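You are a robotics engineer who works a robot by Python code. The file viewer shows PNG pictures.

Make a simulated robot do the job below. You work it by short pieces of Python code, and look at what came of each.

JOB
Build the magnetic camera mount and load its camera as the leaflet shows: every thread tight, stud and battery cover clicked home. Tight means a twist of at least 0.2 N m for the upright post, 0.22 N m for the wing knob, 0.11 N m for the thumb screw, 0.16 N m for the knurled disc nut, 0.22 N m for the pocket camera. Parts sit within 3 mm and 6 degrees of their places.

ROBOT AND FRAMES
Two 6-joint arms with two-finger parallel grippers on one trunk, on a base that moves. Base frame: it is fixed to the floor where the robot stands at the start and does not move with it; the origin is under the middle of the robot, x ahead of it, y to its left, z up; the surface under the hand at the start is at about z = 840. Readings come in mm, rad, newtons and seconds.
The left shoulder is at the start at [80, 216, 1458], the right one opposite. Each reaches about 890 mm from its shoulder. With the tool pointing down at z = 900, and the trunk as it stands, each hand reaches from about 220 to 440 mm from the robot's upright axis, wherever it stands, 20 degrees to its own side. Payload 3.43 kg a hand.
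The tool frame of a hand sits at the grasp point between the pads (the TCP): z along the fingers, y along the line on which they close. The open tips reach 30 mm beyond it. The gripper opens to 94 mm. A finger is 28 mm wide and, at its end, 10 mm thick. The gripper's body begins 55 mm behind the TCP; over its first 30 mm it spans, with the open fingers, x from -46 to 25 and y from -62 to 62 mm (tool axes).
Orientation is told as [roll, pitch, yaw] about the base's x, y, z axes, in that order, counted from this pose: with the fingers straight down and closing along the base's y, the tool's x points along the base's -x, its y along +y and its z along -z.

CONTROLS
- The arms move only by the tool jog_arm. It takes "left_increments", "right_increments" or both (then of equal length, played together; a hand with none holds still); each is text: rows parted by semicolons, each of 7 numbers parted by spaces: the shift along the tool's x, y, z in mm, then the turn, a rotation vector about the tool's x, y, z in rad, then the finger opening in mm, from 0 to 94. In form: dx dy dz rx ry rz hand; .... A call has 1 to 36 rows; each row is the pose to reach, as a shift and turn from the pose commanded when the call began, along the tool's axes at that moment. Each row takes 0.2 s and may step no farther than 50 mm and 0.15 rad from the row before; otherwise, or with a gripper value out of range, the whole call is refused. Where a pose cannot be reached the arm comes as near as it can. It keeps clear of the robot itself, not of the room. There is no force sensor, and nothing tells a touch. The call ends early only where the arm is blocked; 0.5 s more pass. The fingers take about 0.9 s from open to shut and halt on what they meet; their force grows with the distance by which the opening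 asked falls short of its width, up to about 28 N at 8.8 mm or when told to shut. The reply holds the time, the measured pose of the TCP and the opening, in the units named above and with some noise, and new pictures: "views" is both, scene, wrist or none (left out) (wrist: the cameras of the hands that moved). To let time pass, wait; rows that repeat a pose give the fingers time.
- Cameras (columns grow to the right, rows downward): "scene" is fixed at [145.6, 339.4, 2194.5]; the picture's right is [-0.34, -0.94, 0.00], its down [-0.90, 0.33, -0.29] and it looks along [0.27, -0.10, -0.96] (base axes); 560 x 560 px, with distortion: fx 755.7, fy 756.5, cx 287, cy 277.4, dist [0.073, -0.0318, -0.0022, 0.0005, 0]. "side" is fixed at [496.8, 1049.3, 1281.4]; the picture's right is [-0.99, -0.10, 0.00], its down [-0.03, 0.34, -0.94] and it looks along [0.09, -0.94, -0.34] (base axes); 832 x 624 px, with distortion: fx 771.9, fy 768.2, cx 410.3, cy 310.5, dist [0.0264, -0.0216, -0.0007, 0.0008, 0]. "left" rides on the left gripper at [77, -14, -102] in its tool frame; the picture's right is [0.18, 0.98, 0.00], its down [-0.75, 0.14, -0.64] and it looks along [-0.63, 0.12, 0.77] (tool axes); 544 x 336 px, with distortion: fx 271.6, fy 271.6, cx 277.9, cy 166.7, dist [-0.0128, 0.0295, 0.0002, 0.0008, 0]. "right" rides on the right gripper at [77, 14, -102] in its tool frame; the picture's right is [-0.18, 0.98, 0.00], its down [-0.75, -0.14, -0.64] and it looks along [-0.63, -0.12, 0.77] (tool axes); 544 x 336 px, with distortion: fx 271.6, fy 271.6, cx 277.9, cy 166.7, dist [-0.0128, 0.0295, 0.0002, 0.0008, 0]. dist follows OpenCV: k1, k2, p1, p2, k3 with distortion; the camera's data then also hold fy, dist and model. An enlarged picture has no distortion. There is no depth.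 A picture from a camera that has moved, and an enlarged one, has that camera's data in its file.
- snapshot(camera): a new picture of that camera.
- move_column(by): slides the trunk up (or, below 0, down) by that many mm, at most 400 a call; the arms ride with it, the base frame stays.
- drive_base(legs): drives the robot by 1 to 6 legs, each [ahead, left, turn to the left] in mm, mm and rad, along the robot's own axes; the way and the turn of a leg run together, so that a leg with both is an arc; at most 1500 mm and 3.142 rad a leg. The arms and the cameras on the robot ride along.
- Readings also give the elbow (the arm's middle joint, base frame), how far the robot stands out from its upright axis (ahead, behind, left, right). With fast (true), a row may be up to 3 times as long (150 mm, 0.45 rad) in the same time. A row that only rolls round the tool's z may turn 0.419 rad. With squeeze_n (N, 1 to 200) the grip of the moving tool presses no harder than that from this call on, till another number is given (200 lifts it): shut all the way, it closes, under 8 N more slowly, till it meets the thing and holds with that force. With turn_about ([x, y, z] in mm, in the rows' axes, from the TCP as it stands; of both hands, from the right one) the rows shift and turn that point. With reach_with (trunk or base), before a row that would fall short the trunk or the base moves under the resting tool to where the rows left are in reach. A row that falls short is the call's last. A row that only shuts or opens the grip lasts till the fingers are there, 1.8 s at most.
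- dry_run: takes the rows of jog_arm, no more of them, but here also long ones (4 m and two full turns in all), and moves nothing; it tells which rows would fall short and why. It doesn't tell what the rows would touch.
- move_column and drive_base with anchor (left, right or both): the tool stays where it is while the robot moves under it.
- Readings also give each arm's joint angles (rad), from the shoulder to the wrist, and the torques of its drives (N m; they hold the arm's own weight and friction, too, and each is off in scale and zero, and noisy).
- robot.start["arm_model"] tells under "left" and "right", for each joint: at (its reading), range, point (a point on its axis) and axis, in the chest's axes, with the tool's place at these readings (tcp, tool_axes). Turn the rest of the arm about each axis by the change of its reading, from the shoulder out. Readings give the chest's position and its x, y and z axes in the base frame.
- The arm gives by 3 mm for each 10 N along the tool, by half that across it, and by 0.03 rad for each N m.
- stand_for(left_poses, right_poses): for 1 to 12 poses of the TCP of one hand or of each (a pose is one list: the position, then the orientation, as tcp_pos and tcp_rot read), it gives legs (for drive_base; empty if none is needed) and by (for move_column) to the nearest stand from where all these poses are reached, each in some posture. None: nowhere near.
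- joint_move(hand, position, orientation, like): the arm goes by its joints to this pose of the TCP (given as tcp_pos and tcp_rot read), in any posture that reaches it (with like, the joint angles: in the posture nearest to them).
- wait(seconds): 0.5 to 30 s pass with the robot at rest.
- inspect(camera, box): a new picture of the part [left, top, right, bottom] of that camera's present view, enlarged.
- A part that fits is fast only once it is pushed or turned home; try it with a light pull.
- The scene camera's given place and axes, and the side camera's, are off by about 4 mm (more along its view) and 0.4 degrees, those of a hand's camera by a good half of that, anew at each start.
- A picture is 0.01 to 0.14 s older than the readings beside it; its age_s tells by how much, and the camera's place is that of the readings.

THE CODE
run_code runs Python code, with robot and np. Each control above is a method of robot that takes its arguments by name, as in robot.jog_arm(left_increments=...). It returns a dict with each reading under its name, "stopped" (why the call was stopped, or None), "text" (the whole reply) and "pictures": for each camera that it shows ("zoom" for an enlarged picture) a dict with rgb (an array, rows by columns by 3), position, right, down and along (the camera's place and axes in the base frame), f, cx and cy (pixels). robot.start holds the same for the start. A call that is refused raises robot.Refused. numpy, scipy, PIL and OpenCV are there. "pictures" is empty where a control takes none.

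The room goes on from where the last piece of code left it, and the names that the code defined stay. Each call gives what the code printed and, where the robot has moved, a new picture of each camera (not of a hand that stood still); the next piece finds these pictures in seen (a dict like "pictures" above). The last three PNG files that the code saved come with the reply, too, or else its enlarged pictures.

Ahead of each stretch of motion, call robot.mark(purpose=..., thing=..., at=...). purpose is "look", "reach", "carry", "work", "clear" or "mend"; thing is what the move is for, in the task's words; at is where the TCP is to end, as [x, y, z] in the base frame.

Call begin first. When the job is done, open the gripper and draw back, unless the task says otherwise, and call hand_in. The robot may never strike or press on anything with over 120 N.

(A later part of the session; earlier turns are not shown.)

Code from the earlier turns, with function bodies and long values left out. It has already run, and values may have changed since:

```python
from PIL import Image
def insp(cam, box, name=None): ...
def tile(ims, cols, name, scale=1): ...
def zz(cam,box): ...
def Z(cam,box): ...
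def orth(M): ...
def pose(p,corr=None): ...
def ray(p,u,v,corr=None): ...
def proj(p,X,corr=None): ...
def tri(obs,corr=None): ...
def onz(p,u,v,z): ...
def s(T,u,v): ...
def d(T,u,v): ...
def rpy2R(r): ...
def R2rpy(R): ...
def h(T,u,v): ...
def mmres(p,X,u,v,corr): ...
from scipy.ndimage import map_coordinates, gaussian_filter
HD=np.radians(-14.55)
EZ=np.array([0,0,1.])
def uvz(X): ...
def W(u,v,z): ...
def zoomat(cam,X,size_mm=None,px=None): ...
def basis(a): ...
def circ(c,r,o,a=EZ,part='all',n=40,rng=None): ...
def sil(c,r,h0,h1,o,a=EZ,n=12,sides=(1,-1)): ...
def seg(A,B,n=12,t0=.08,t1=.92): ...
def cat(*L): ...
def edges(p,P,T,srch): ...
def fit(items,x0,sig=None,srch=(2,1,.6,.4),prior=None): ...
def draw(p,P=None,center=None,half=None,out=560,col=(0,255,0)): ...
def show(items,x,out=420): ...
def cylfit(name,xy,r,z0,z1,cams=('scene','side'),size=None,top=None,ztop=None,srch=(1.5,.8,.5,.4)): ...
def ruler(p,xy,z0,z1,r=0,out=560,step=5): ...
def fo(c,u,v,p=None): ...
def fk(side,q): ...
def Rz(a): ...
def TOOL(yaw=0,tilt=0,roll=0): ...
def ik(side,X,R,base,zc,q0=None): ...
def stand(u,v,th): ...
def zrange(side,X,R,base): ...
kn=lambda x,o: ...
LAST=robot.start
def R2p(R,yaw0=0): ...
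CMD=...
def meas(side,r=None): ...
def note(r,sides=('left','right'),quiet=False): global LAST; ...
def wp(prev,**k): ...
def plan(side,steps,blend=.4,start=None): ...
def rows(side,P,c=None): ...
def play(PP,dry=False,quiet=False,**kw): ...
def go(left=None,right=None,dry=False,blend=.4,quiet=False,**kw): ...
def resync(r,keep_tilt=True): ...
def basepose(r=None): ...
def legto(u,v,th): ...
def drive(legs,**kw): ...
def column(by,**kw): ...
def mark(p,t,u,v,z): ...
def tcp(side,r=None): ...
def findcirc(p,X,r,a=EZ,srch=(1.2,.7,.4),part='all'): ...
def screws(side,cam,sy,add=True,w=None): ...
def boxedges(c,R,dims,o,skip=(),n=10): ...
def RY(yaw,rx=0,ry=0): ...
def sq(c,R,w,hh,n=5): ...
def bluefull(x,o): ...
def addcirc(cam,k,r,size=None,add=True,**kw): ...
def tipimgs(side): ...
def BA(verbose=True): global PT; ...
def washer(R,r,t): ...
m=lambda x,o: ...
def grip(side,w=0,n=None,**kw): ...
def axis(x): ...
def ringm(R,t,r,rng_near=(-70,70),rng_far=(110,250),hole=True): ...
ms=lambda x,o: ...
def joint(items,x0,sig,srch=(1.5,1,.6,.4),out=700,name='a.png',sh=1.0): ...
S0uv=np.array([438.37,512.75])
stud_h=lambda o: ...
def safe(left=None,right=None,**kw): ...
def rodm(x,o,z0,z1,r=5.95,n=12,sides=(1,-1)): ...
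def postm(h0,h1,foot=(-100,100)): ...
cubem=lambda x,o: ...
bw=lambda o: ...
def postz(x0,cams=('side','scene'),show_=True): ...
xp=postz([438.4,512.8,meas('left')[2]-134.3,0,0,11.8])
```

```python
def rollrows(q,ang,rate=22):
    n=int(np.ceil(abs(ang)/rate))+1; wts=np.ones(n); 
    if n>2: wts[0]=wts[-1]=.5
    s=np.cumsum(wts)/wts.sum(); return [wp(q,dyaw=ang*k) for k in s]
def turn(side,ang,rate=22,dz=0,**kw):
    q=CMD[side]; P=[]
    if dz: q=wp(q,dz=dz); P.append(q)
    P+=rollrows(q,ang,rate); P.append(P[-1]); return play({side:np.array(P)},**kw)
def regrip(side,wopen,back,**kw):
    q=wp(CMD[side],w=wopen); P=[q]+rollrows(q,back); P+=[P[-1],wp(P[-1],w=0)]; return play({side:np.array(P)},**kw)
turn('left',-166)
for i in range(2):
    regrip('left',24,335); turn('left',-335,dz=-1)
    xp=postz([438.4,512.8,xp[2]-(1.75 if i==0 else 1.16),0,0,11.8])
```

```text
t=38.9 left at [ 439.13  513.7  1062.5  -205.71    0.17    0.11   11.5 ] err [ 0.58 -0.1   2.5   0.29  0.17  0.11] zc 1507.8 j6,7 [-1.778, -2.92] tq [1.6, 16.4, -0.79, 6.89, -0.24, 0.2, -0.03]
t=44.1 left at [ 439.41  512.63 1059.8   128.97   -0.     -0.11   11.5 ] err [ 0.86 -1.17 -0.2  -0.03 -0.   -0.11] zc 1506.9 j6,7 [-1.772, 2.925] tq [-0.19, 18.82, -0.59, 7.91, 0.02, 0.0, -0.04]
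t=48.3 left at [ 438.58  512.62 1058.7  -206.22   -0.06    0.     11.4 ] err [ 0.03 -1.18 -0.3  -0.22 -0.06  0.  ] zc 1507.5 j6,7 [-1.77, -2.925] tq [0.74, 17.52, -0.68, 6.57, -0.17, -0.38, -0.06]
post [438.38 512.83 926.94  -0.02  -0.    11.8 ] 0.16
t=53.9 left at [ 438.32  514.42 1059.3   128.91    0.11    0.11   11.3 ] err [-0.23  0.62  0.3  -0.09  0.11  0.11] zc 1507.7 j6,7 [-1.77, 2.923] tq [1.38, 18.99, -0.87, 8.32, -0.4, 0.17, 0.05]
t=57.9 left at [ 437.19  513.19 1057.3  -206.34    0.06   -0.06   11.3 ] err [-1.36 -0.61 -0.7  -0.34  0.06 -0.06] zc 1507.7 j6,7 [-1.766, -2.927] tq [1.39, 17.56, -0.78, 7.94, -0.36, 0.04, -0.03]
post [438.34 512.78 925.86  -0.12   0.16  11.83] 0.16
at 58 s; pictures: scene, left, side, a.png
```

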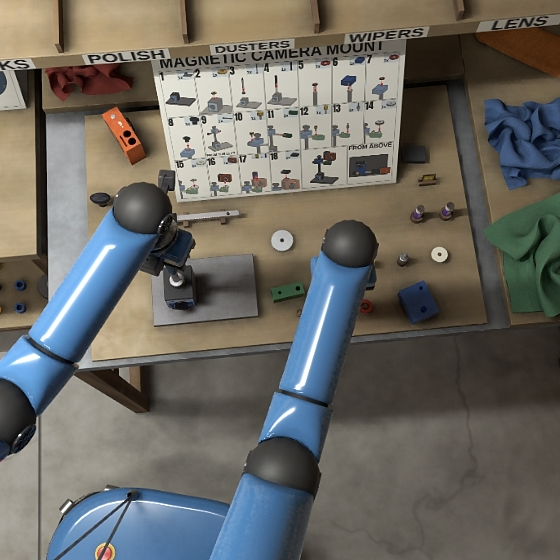

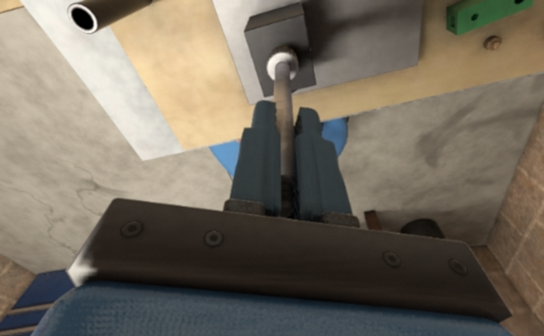

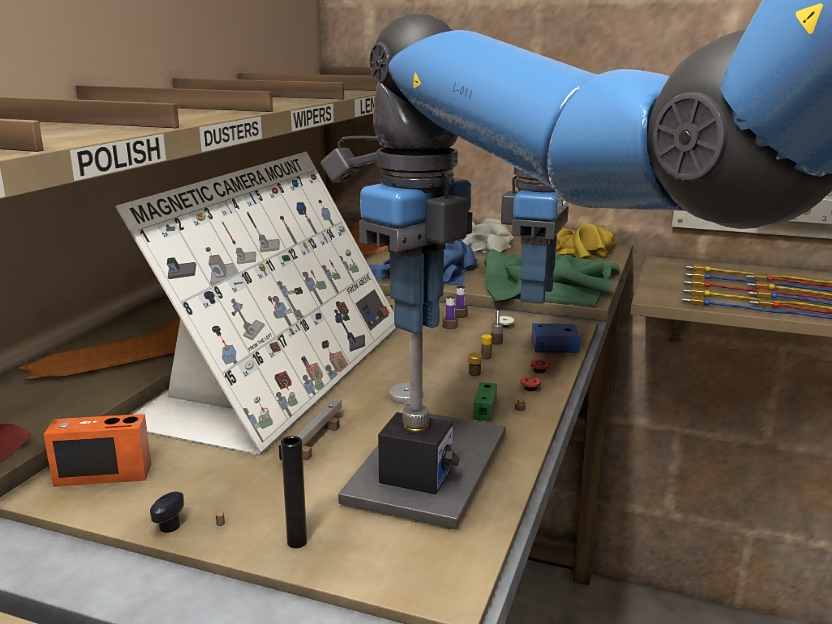

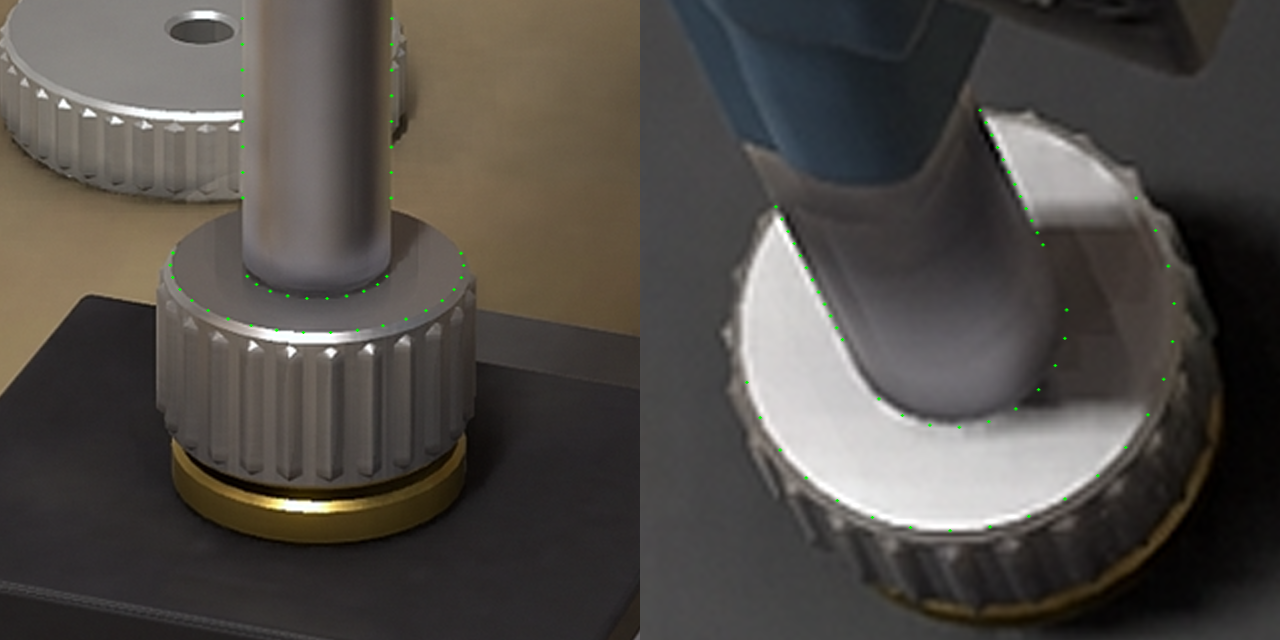

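```python
regrip('left',24,335); turn('left',-335,dz=-1)
xp=postz([438.4,512.8,xp[2]-1.0,0,0,11.8])
```

```text
t=63.0 left at [ 437.48  513.27 1057.8   129.14    0.06   -0.11   11.3 ] err [-1.07 -0.53 -0.2   0.14  0.06 -0.11] zc 1507.7 j6,7 [-1.766, 2.925] tq [0.65, 18.97, -0.64, 8.13, -0.05, 0.21, 0.0]
t=67.0 left at [ 438.89  513.43 1056.2  -205.88   -0.      0.06   11.3 ] err [ 0.34 -0.37 -0.8   0.12 -0.    0.06] zc 1507.7 j6,7 [-1.763, -2.922] tq [2.04, 17.53, -0.55, 7.67, -0.29, -0.08, -0.05]
post [438.42 512.85 924.66  -0.03  -0.05  11.8 ] 0.17
at 67 s; pictures: scene, side, a.png
```

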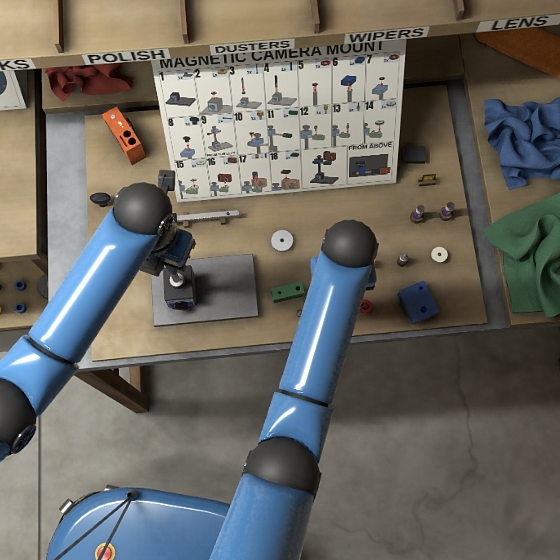

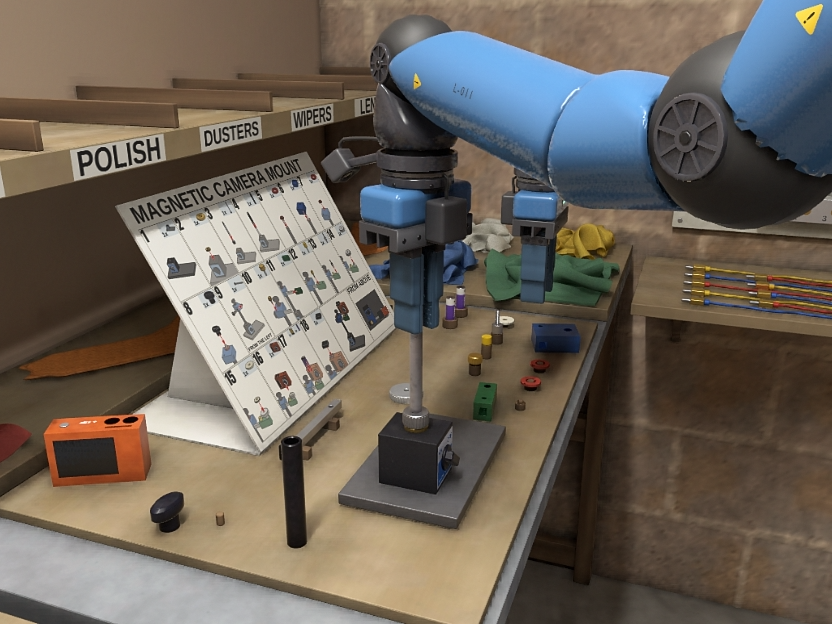

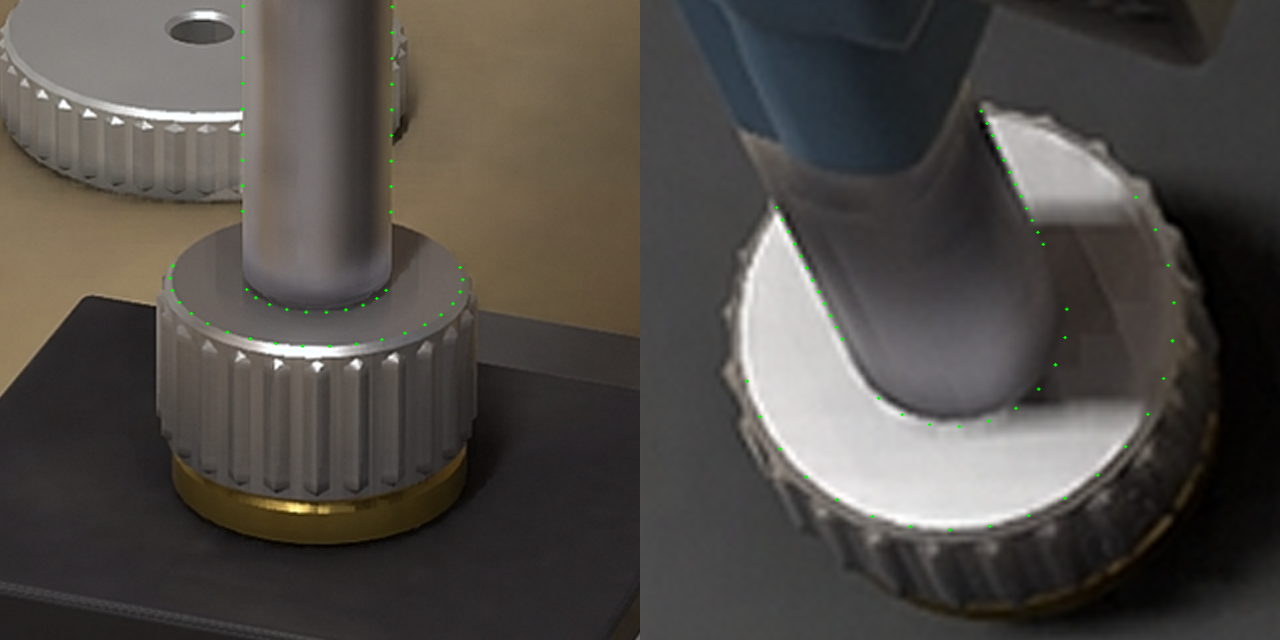

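```python
regrip('left',24,335); turn('left',-130,dz=-.5)
xp=postz([438.4,512.8,xp[2]-.4,0,0,11.8])
while LAST['left_joint torques'][6]>-.15 and CMD['left'][3]>-150:
    turn('left',-60); xp=postz([438.4,512.8,xp[2]-.1,0,0,11.8])
```

```text
t=72.1 left at [ 439.35  513.24 1056.    129.2    -0.11    0.06   11.4 ] err [ 0.8  -0.56 -1.    0.2  -0.11  0.06] zc 1507.7 j6,7 [-1.761, 2.925] tq [-0.08, 18.59, -0.67, 8.17, 0.0, 0.03, 0.0]
t=74.1 left at [ 439.4   513.46 1056.3    -0.81   -0.11   -0.     11.4 ] err [ 0.85 -0.34 -0.2   0.19 -0.11 -0.  ] zc 1507.8 j6,7 [-1.761, 0.66] tq [0.42, 18.49, -0.36, 7.53, -0.09, -0.46, -0.16]
post [438.77 511.79 924.07  -1.48  -0.52  11.78] 0.2
at 74 s; pictures: scene, left, side, a.png
```

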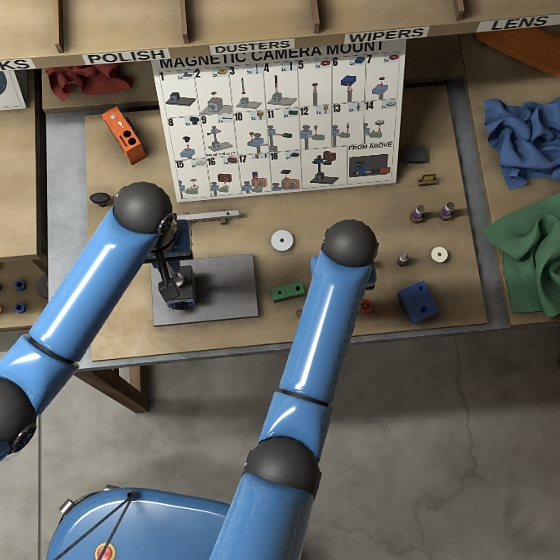

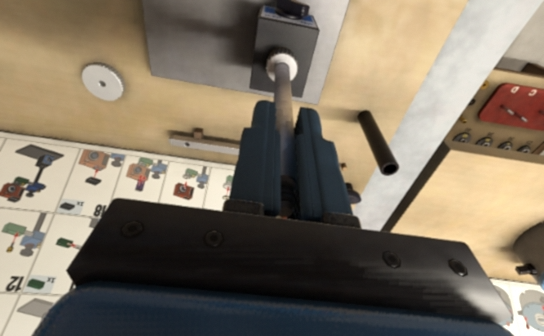

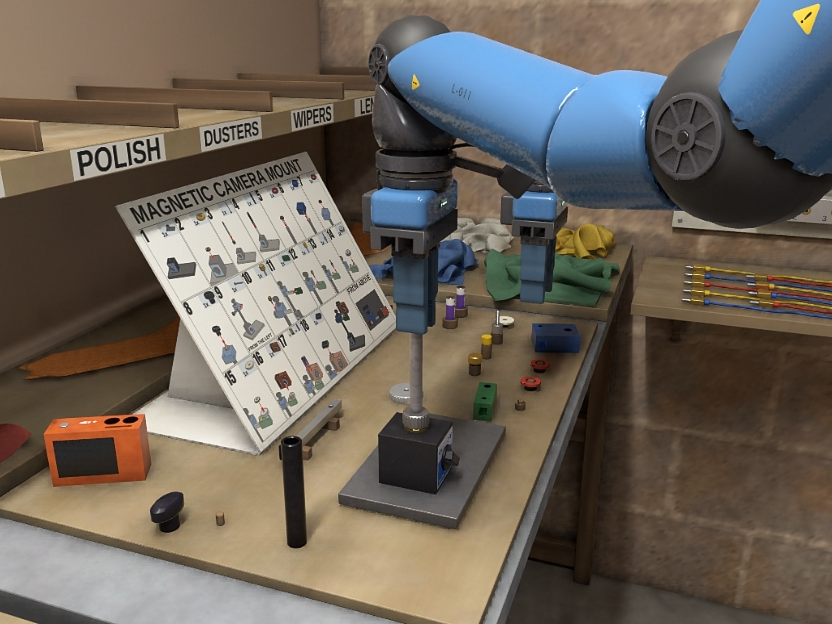

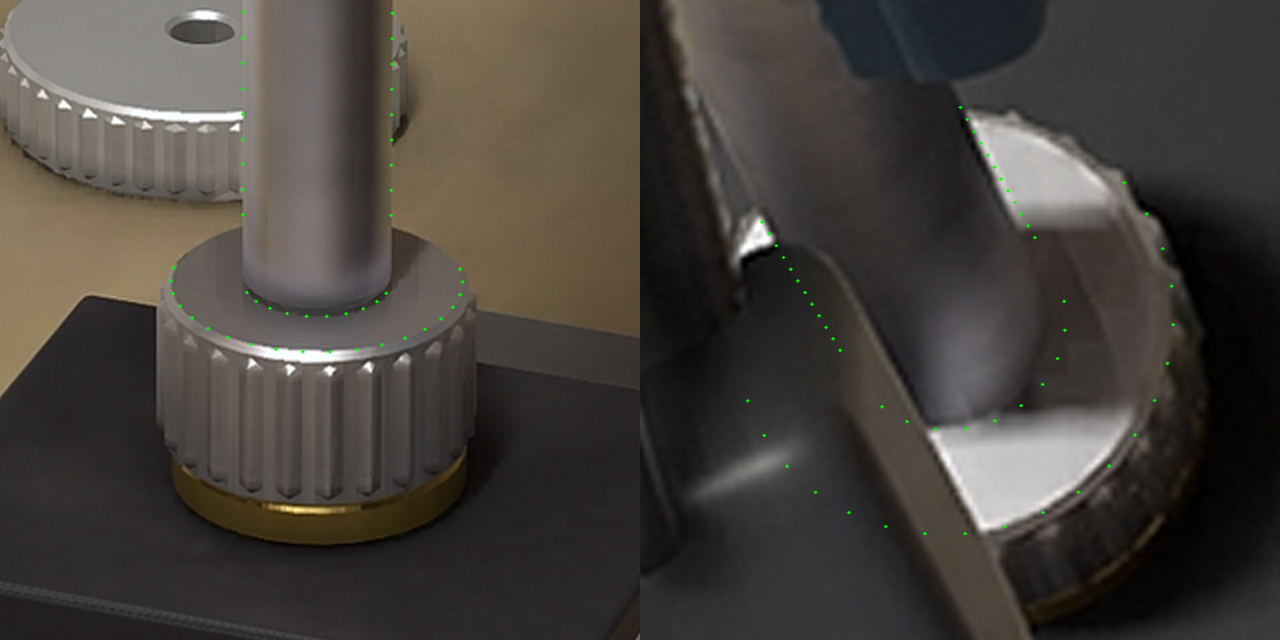

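```python
def knurl(c,R,z,cam='side',span=45):
    p=zoomat(cam,W(*c,z)); o=pose(p)[0]; C=W(*c,z); ph=np.arctan2(o[1]-C[1],o[0]-C[0]); a=np.radians(np.arange(-span,span,.25)); prof=0
    for dz in(-1.5,-.5,.5,1.5):
        q=proj(p,C+R*np.stack([np.cos(ph+a),np.sin(ph+a),0*a],1)+EZ*dz); prof=prof+map_coordinates(p['rgb'].mean(2),[q[:,1],q[:,0]],order=1)
    prof=prof-gaussian_filter(prof,30); return prof/prof.std()
def kshift(a,b,lo=-11,hi=2):
    ss=np.arange(int(lo*4),int(hi*4)+1); cc=[np.mean(a[60:-60]*np.roll(b,-s)[60:-60]) for s in ss]; return ss[np.argmax(cc)]/4,round(max(cc),2)
k0=knurl(S0uv,12.8,931); f=np.abs(np.fft.rfft(k0*np.hanning(len(k0)),8192)); print('knurl period',8192/f[40:400].argmax().__add__(40)/4)
for i in range(4):
    turn('left',-8); k1=knurl(S0uv,12.8,931); sh=kshift(k0,k1); print('  post turned',sh); k0=k1
    if sh[0]>-1.5: break
```

```text
knurl period 16.516129032258064
t=74.8 left at [ 439.11  513.38 1056.3    -8.83   -0.11    0.     11.5 ] err [ 0.56 -0.42 -0.2   0.17 -0.11  0.  ] zc 1507.8 j6,7 [-1.763, 0.518] tq [0.6, 17.88, -0.58, 7.87, -0.1, -0.43, -0.1]
  post turned (np.float64(-0.25), np.float64(1.2))
at 75 s; pictures: scene, left, side, 233_zoom.png, 235_zoom.png
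```

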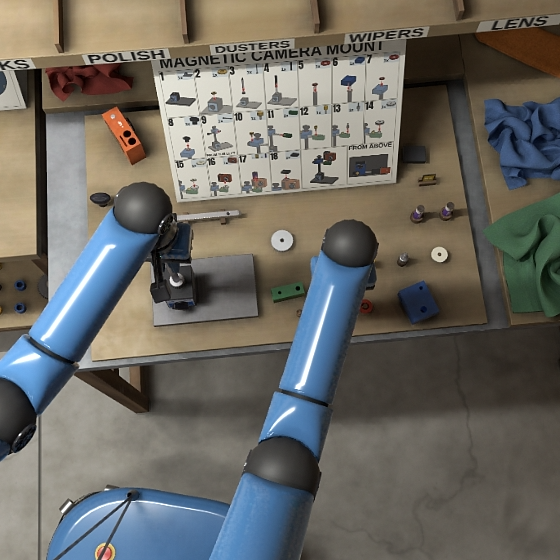

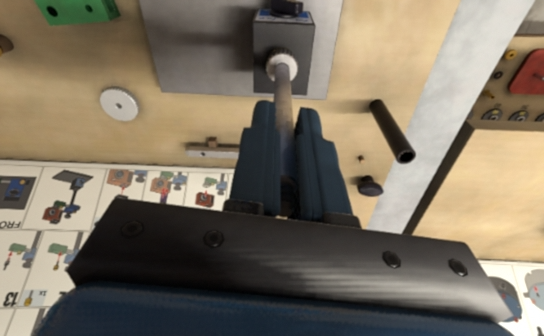

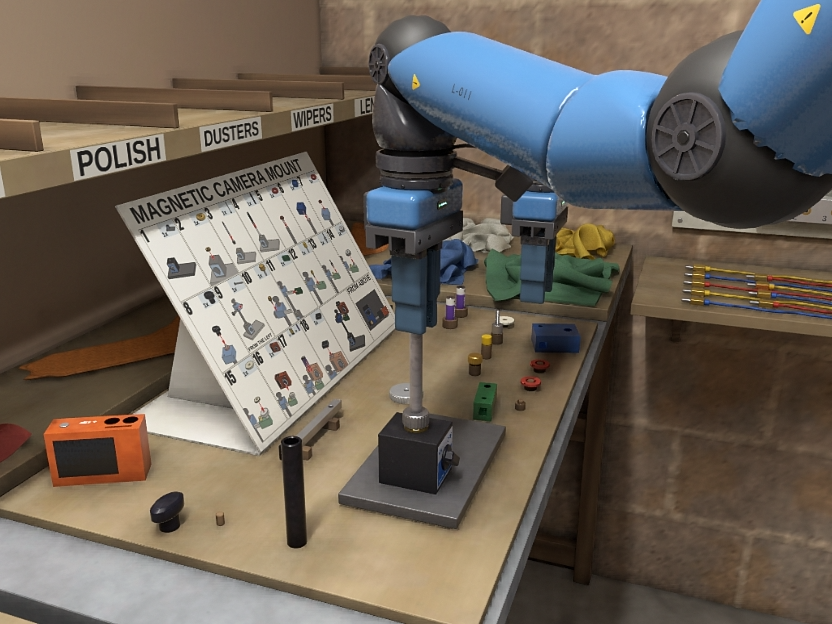

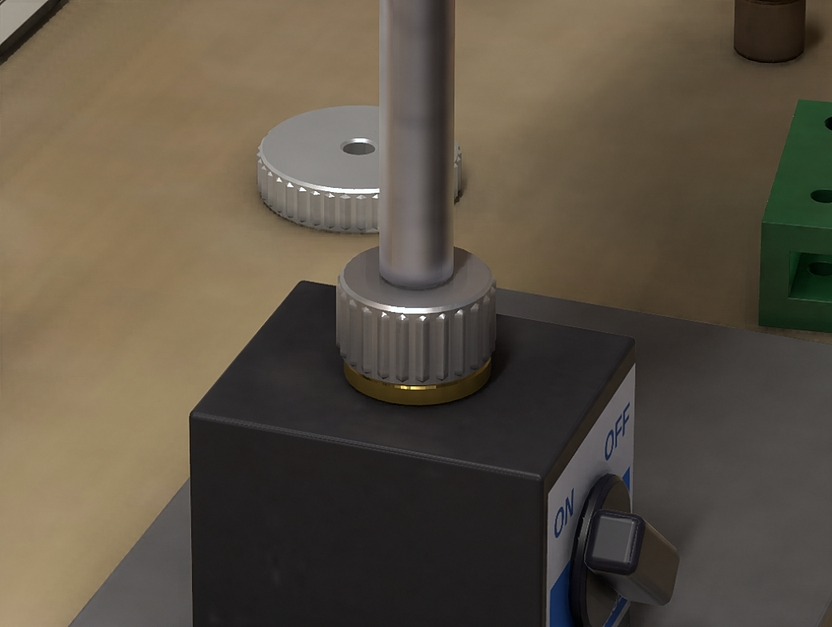

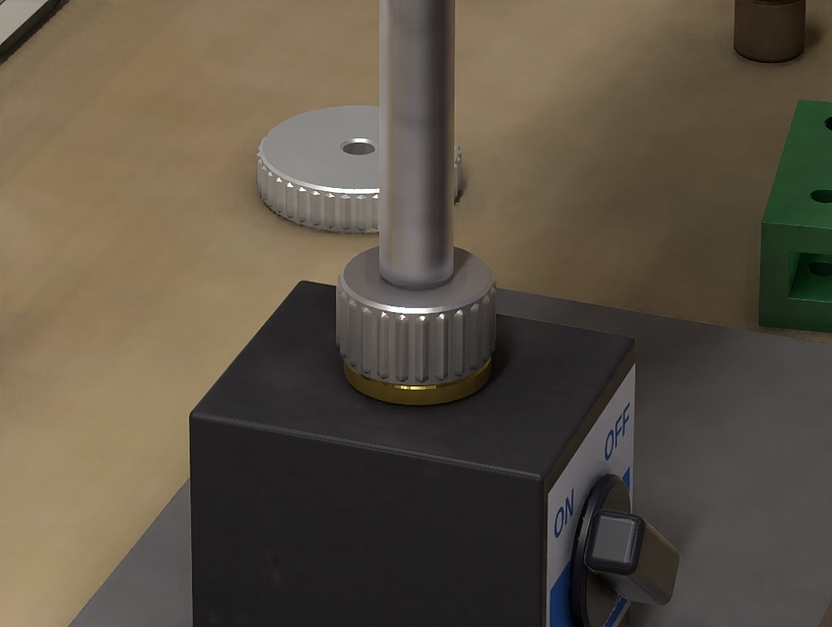

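```python
def cylpts(u,v,z0,z1,r,st=4):
    a=np.linspace(0,2*np.pi,max(8,int(2*np.pi*r/st)),endpoint=False); zs=np.linspace(z0,z1,max(2,int((z1-z0)/st)+1))
    P=[(u+r*np.cos(t),v+r*np.sin(t),z) for t in a for z in zs]+[(u+k*np.cos(t),v+k*np.sin(t),z1) for t in a for k in np.arange(0,r,st)]
    return np.array(P)
def boxpts(u,v,z0,z1,a,b,yaw=0,st=4):
    g=lambda l,h: np.linspace(l,h,max(2,int((h-l)/st)+1)); A_,B_,C_=np.meshgrid(g(-a/2,a/2),g(-b/2,b/2),g(z0,z1),indexing='ij')
    k=(np.abs(A_)>a/2-1e-6)|(np.abs(B_)>b/2-1e-6)|(C_<z0+1e-6)|(C_>z1-1e-6); P=np.stack([A_[k],B_[k],C_[k]],1); return P@Rz(np.radians(yaw)).T+[u,v,0]
lf=np.array([(618+147*t,v,854+262*t) for t in np.linspace(0,1,40) for v in np.arange(93,516,8)])
OBST={'post':cylpts(438.4,512.8,938,1088,6),'foot':cylpts(438.4,512.8,920,938,13),'cube':boxpts(438.4,512.8,865,920,60,50),'switch':boxpts(402,512.8,878,908,14,34),
 'plate':boxpts(437.5,473,852,865,120,190,st=8),'sleeve':cylpts(508,632.7,852,955,9),'knob':boxpts(630,650,852,878,24,40),'leaflet':lf,'shelf':boxpts(824,400,1158,1190,200,1200,st=10),
 'table':boxpts(570,330,845,852,510,860,st=12),'camera':boxpts(749,601,852,912,90,32,27),'bar':boxpts(578,470,864,877,16,150),'green':boxpts(417,322,852,875,22,58,8),'disc':cylpts(519,322,852,862,21),
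 'blue':boxpts(374.7,87,852,878,63,50,18),'thumb':cylpts(458,223,852,879,10),'pin':cylpts(458,163.5,852,885,7),'stud':cylpts(458,103.5,852,904,8),'bat1':cylpts(543,63.5,852,902,8),'bat2':cylpts(543,8.5,852,902,8),'card':boxpts(613,34,852,885,3,24),'white':cylpts(462.5,34,852,864,15)}
def hboxes(side,w):
    sy=-14 if side=='left' else 14
    B={'f+':([-14,w/2,5],[14,w/2+10,30]),'f-':([-14,-w/2-10,5],[14,-w/2,30]),'F+':([-15,w/2,-55],[15,w/2+17,5]),'F-':([-15,-w/2-17,-55],[15,-w/2,5]),
       'body':([-25,-max(54,w/2+17),-120],[25,max(54,w/2+17),-55]),'box':([-46,-20,-120],[-25,20,-68]),'cam':([62,sy-16,-135],[108,sy+16,-92]),'arm':([25,sy-8,-145],[80,sy+8,-115]),'wrist':([-38,-38,-165],[38,38,-115])}
    return B
def clear(side,P,ignore=(),thr=12,zc=None,base=None,arm=True):
    best={}; base=basepose() if base is None else base; zc=LAST['chest position'][2] if zc is None else zc
    Q=np.vstack([P[:1]]+[np.linspace(a,b,3)[1:] for a,b in zip(P[:-1],P[1:])]) if len(P)>1 else P
    for i,q in enumerate(Q):
        R=Rz(-HD)@TOOL(*q[3:6]); wr=q[:3]-205*R[:,2]
        Sh=uvz(np.array([base[0],base[1],zc])+Rz(base[2])@[79.7,215.6 if side=='left' else -215.6,0]); w=wr-Sh; L=min(np.linalg.norm(w),683); dd=np.hypot(*w[:2]); t1=np.arctan2(dd,-w[2])-np.arccos((364.3**2+L*L-319.7**2)/(2*364.3*L))
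        el=Sh+364.3*np.array([w[0]/dd*np.sin(t1),w[1]/dd*np.sin(t1),-np.cos(t1)])
        for n,O in OBST.items():
            if n in ignore: continue
            Y=(O-q[:3])@R; ds={k:np.linalg.norm(np.maximum(np.maximum(np.array(lo)-Y,Y-np.array(hi)),0),axis=1).min() for k,(lo,hi) in hboxes(side,q[6]).items()}
            ds['ball']=np.linalg.norm(O-wr,axis=1).min()-46
            if arm:
                e=el-wr; t=np.clip((O-wr)@e/(e@e),0,1); ds['forearm']=(np.linalg.norm(O-wr-t[:,None]*e,axis=1)-(42+25*t)).min()
            k=min(ds,key=ds.get)
            if ds[k]<best.get(n,(1e9,))[0]: best[n]=(round(float(ds[k]),1),k,i/2)
    print('clearance',side,{n:b for n,b in best.items() if b[0]<thr})
def at(g,pt,yaw,tilt,roll=0):
    """TCP pose that puts the tool point pt on g (table axes)"""
    X=np.array(g,float)-Rz(-HD)@TOOL(yaw,tilt,roll)@np.array(pt,float); return dict(u=X[0],v=X[1],z=X[2],yaw=yaw,tilt=tilt,roll=roll)
gp=[438.4,513.3,938.6]
st=[dict(w=40),dict(t=.3),dict(u=372,v=524,z=1090,yaw=-12,tilt=8,w=42),at([400,521,975],[0,0,22],-12,50),dict(at(gp,[0,0,22],-12,50),sp=60),dict(t=.3)]
P=plan('left',st); clear('left',P); go(left=st,dry=True)
st=[dict(w=40),dict(t=.3),dict(u=365,v=528,z=1052,yaw=-12,tilt=12,w=42),at([400,521,975],[0,0,22],-12,50),dict(at(gp,[0,0,22],-12,50),sp=60),dict(t=.3)]
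P=plan('left',st); clear('left',P); go(left=st,dry=True)
Image.fromarray(np.zeros((8,8,3),np.uint8)).save('a.png')
```

```text
clearance left {'post': (0.0, 'f+', 0.0), 'foot': (7.6, 'f-', 18.0), 'cube': (2.7, 'f+', 17.0)}
19 rows: every row is in reach
clearance left {'post': (0.0, 'f+', 0.0), 'foot': (7.6, 'f-', 17.0), 'cube': (2.7, 'f+', 16.0)}
18 rows: every row is in reach
at 75 s; pictures: scene, side, a.png
```

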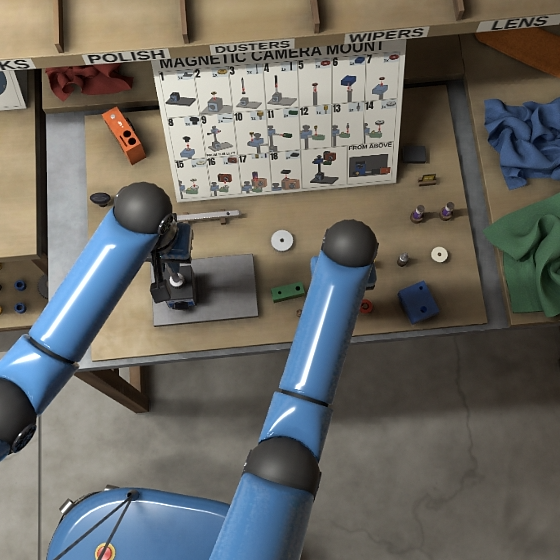

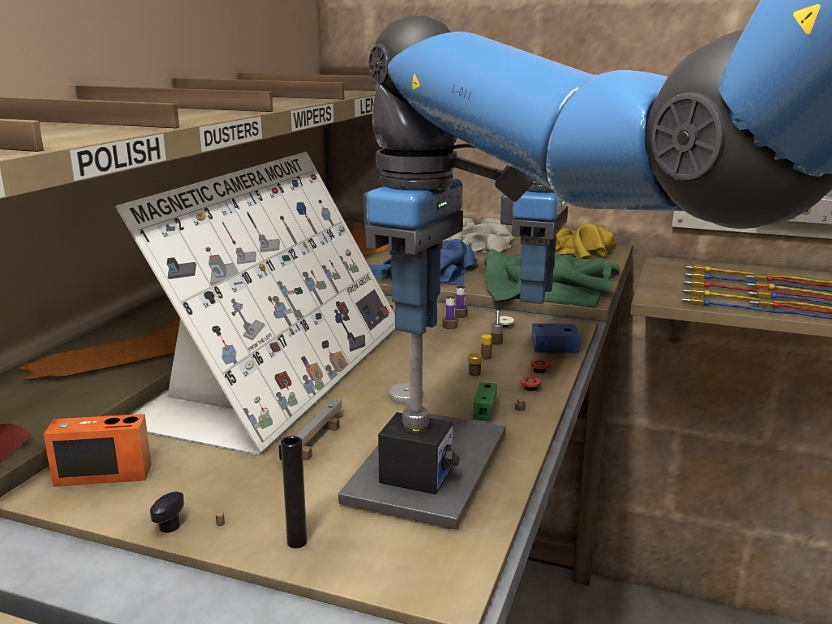

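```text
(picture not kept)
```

```python
clear('left',P[3:])
mark('reach','upright post',*[at(gp,[0,0,22],-12,50)[k] for k in 'uvz'])
safe(left=st)
def tipmid(side):
    T=tcp(side); return uvz(T[0]+T[1]@[0,0,22])
print(tipmid('left'))
ph=zoomat('left',W(438.4,512.8,935)); ps=zoomat('side',W(438.4,512.8,935))
T=tcp('left'); w=LAST['left_width']
PP=np.array([T[0]+T[1]@[sx*13.2,sy*(w/2+.77),30] for sx in(1,-1) for sy in(1,-1)])
it=[(ph,lambda x,o:cat(sil(W(x[0],x[1],0),5.97,941,960,o),circ(W(x[0],x[1],938.1),11.8,o,rng=(-100,100))))]
x=fit(it,S0uv); print('post by the hand camera',x,fit.rms)
tile([draw(ph,np.vstack([PP,it[0][1](x,pose(ph)[0])[0]]),center=W(438.4,512.8,935),half=270,out=700),draw(ps,PP,center=W(438.4,512.8,935),half=250,out=700)],2,'a.png')
```

```text
clearance left {'foot': (7.6, 'f-', 14.0), 'cube': (2.7, 'f+', 13.0)}
t=79.4 left at [422.44 516.7  953.2  -11.98  50.19   0.23  41.5 ] err [ 0.53 -0.11  0.46  0.02  0.19  0.23] zc 1507.2 j6,7 [-0.822, 0.974] tq [0.21, 12.73, -0.86, 8.33, -0.28, 0.44, -0.04]
[438.99 513.28 939.12]
post by the hand camera [427.84 513.4 ] 0.06877071568157554
at 79 s; pictures: scene, left, side, a.png
```

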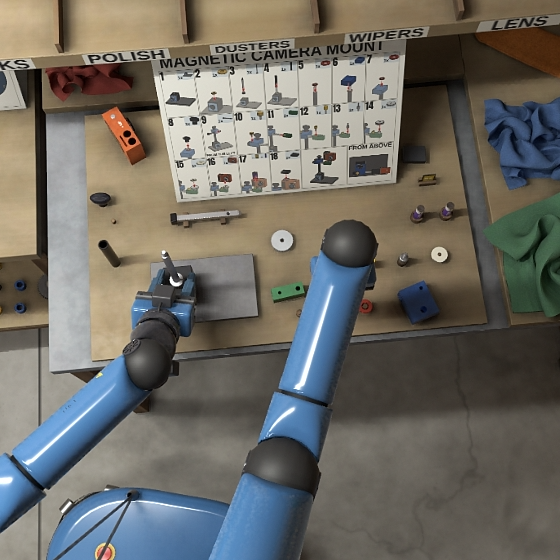

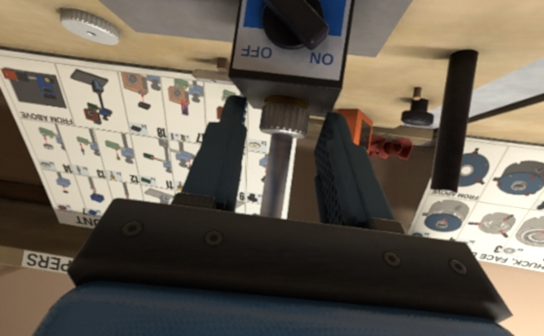

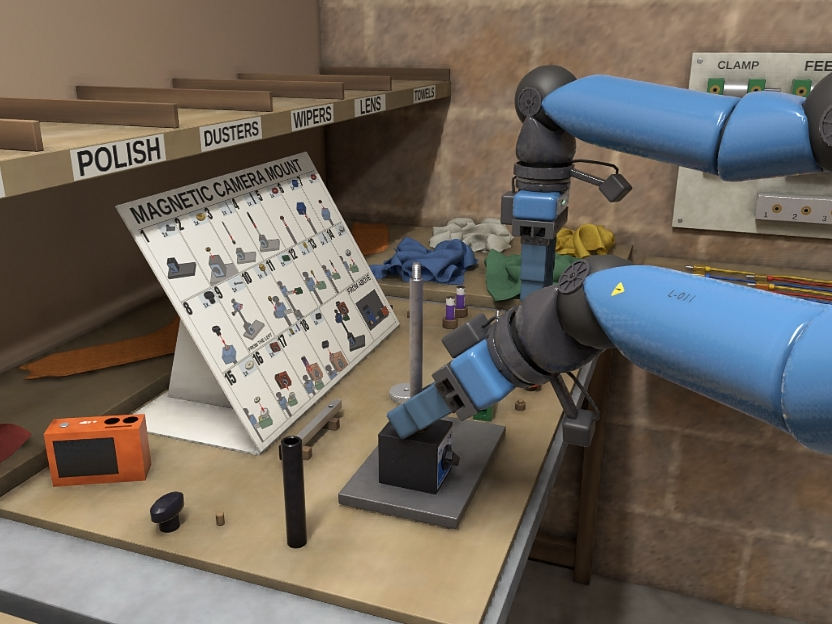

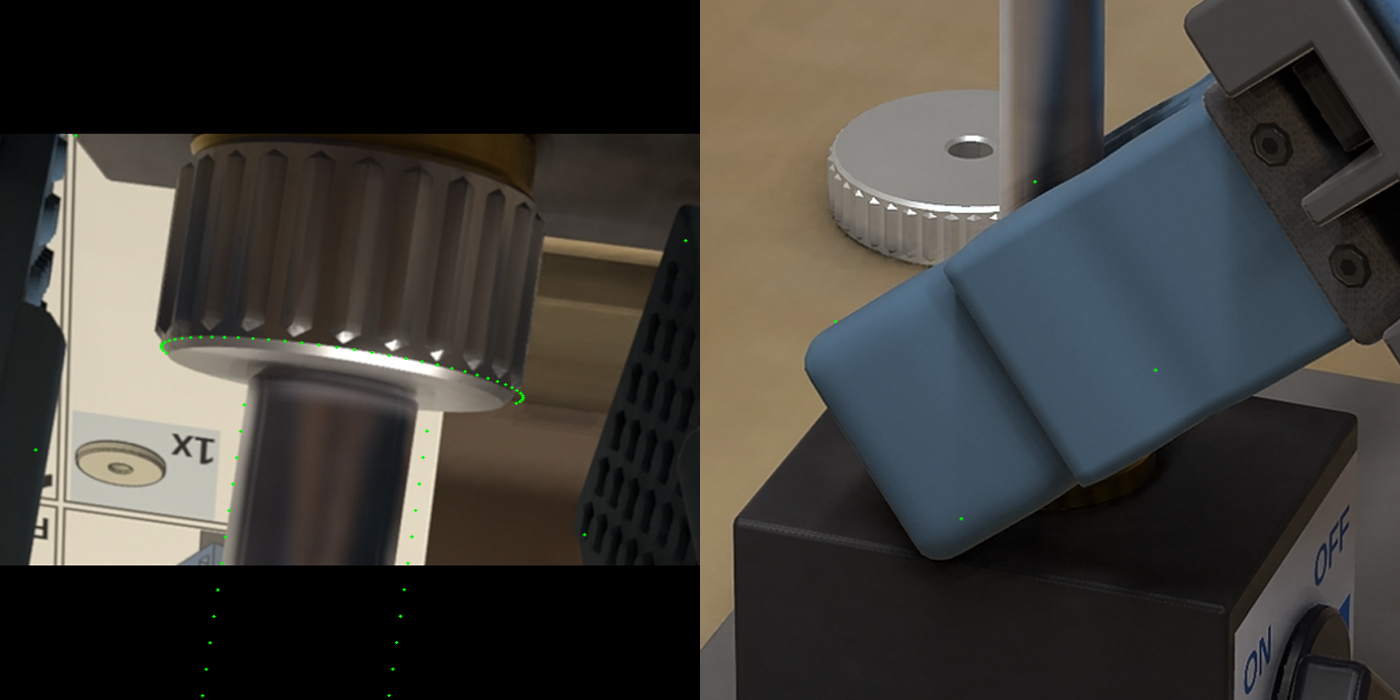

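```python
grip('left',0)
mark('work','upright post',*[at(gp,[0,0,22],-40,50)[k] for k in 'uvz'])
def swing(side,g,pt,dy,tilt,n=None):
    y0=CMD[side][3]; n=int(np.ceil(abs(dy)/5)) if n is None else n
    P=[wp(CMD[side],**at(g,pt,y0+dy*(i+1)/n,tilt)) for i in range(n)]; return play({side:np.array(P+P[-1:])})
k0=knurl(S0uv,12.8,931,'left'); pp=[zoomat('left',W(438.4,512.8,931))['rgb']]
for i in range(3):
    swing('left',gp,[0,0,22],-8,50); k1=knurl(S0uv,12.8,931,'left'); sh=kshift(k0,k1); print('  post turned',sh,tipmid('left')); k0=k1; pp.append(zoomat('left',W(438.4,512.8,931))['rgb'])
    if sh[0]>-2: break
tile(pp,2,'a.png')
```

```text
t=80.6 left at [422.86 516.29 953.4  -11.98  50.19   0.17  25.3 ] err [ 0.94 -0.51  0.66  0.02  0.19  0.17] zc 1507.2 j6,7 [-0.822, 0.972] tq [0.16, 11.94, -0.74, 7.78, -0.23, 0.34, -0.08]
t=81.6 left at [423.64 518.46 952.8  -19.25  50.42  -0.17  25.2 ] err [ 1.07 -0.61  0.06  0.75  0.42 -0.17] zc 1506.8 j6,7 [-0.723, 0.761] tq [-1.29, 9.8, -0.66, 6.81, 0.02, 0.23, -0.24]
  post turned (np.float64(-6.5), np.float64(0.83)) [439.62 512.8  938.78]
t=82.4 left at [422.62 521.6  952.3  -27.68  50.25  -0.17  25.4 ] err [-0.9   0.39 -0.44  0.32  0.25 -0.17] zc 1507.3 j6,7 [-0.644, 0.463] tq [1.01, 11.38, -0.74, 7.46, -0.13, 0.41, -0.13]
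  post turned (np.float64(-7.5), np.float64(0.9)) [437.56 513.68 938.23]
t=83.3 left at [424.18 525.11 952.1  -36.1   50.02   0.06  25.4 ] err [-0.58  1.9  -0.64 -0.1   0.02  0.06] zc 1508.2 j6,7 [-0.607, 0.113] tq [0.02, 11.83, -0.81, 8.37, 0.11, 0.7, -0.05]
  post turned (np.float64(-0.5), np.float64(0.99)) [437.82 515.19 937.96]
at 83 s; pictures: scene, left, side, a.png
```

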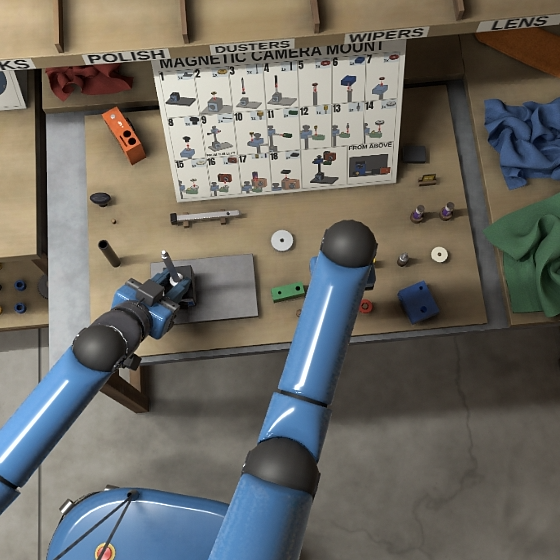

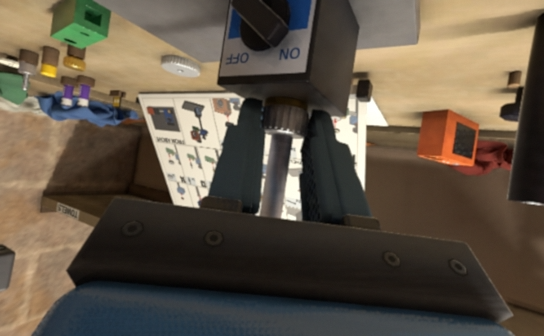

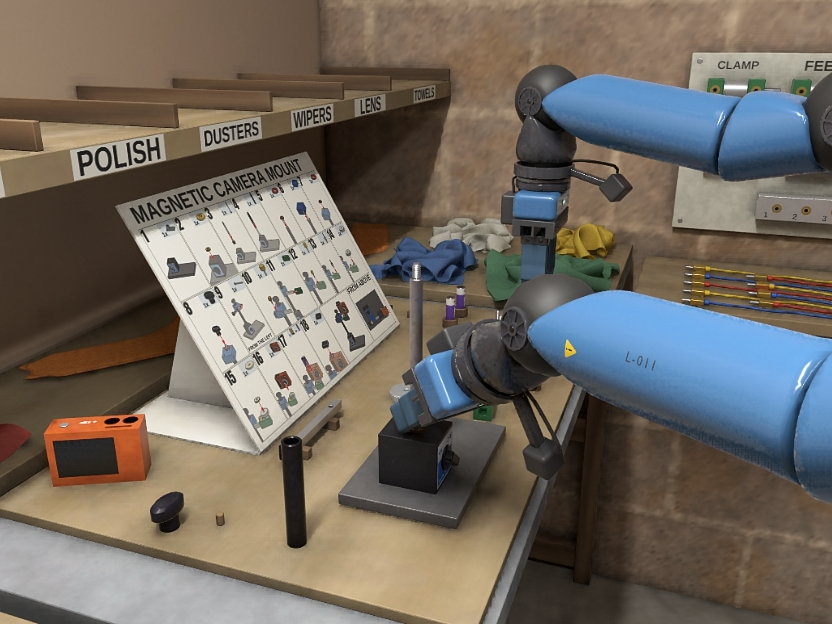

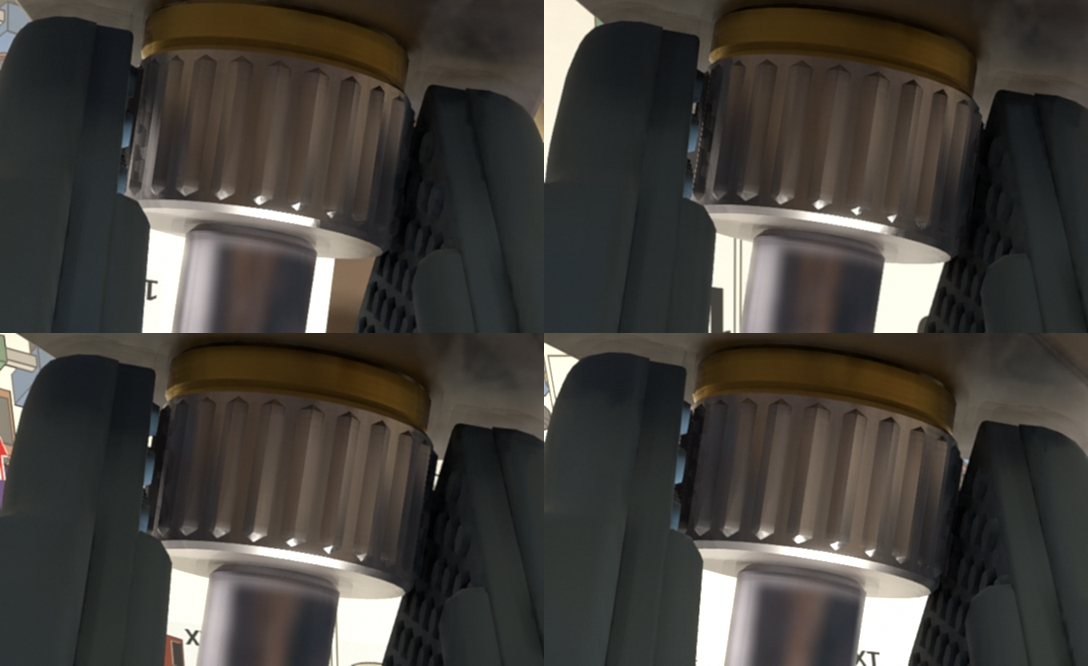

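```python
SL=[508.1,632.7,903]
g1=at(SL,[0,0,18],-25,42)
st=[dict(w=42),dict(t=.3),dict(at([438.4-45*np.cos(np.radians(36)),513+45*np.sin(np.radians(36)),965],[0,0,22],-36,48),sp=120),at([440,640,925],[0,0,18],-25,42),dict(g1,w=36,sp=110),dict(t=.4)]
P=plan('left',st); clear('left',P[3:])
mark('reach','sleeve',g1['u'],g1['v'],g1['z'])
safe(left=st)
it=[(zoomat(c,W(438.4,512.8,900),110),cubem) for c in('side','scene')]
x=fit(it,[438.4,512.8,920,0,59.4,49.4],srch=(1,.6,.4)); print('cube',x,fit.rms); CUBE=x
T=tcp('left'); ph=zoomat('left',W(*SL),60)
it2=[(ph,lambda x,o:sil(W(SL[0]+x[0]*np.sin(np.radians(25)),SL[1]+x[0]*np.cos(np.radians(25)),0),8.9,880,915,o))]
x=fit(it2,[0]); print('lateral',x,fit.rms,'in tool',T[1].T@(W(SL[0]+x[0]*np.sin(np.radians(25)),SL[1]+x[0]*np.cos(np.radians(25)),903)-T[0]))
tile(show(it,CUBE,450)+show(it2,x,450),3,'a.png')
```

```text
clearance left {'foot': (7.5, 'f-', 0.0), 'cube': (3.1, 'f+', 0.0), 'sleeve': (3.9, 'f+', 8.0)}
t=87.2 left at [497.46 638.04 917.3  -25.21  41.94  -0.17  36.  ] err [ 0.28  0.25  0.92 -0.21 -0.06 -0.17] zc 1508.2 j6,7 [-0.672, -0.03] tq [-0.25, 11.92, -0.52, 8.3, 0.03, 0.55, 0.04]
cube [438.49 513.05 920.2    0.25  59.13  49.5 ] 0.1593606670065948
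lateral [0.51] 0.12130802660295859 in tool [ 0.71  0.27 18.59]
at 87 s; pictures: scene, left, side, a.png
```

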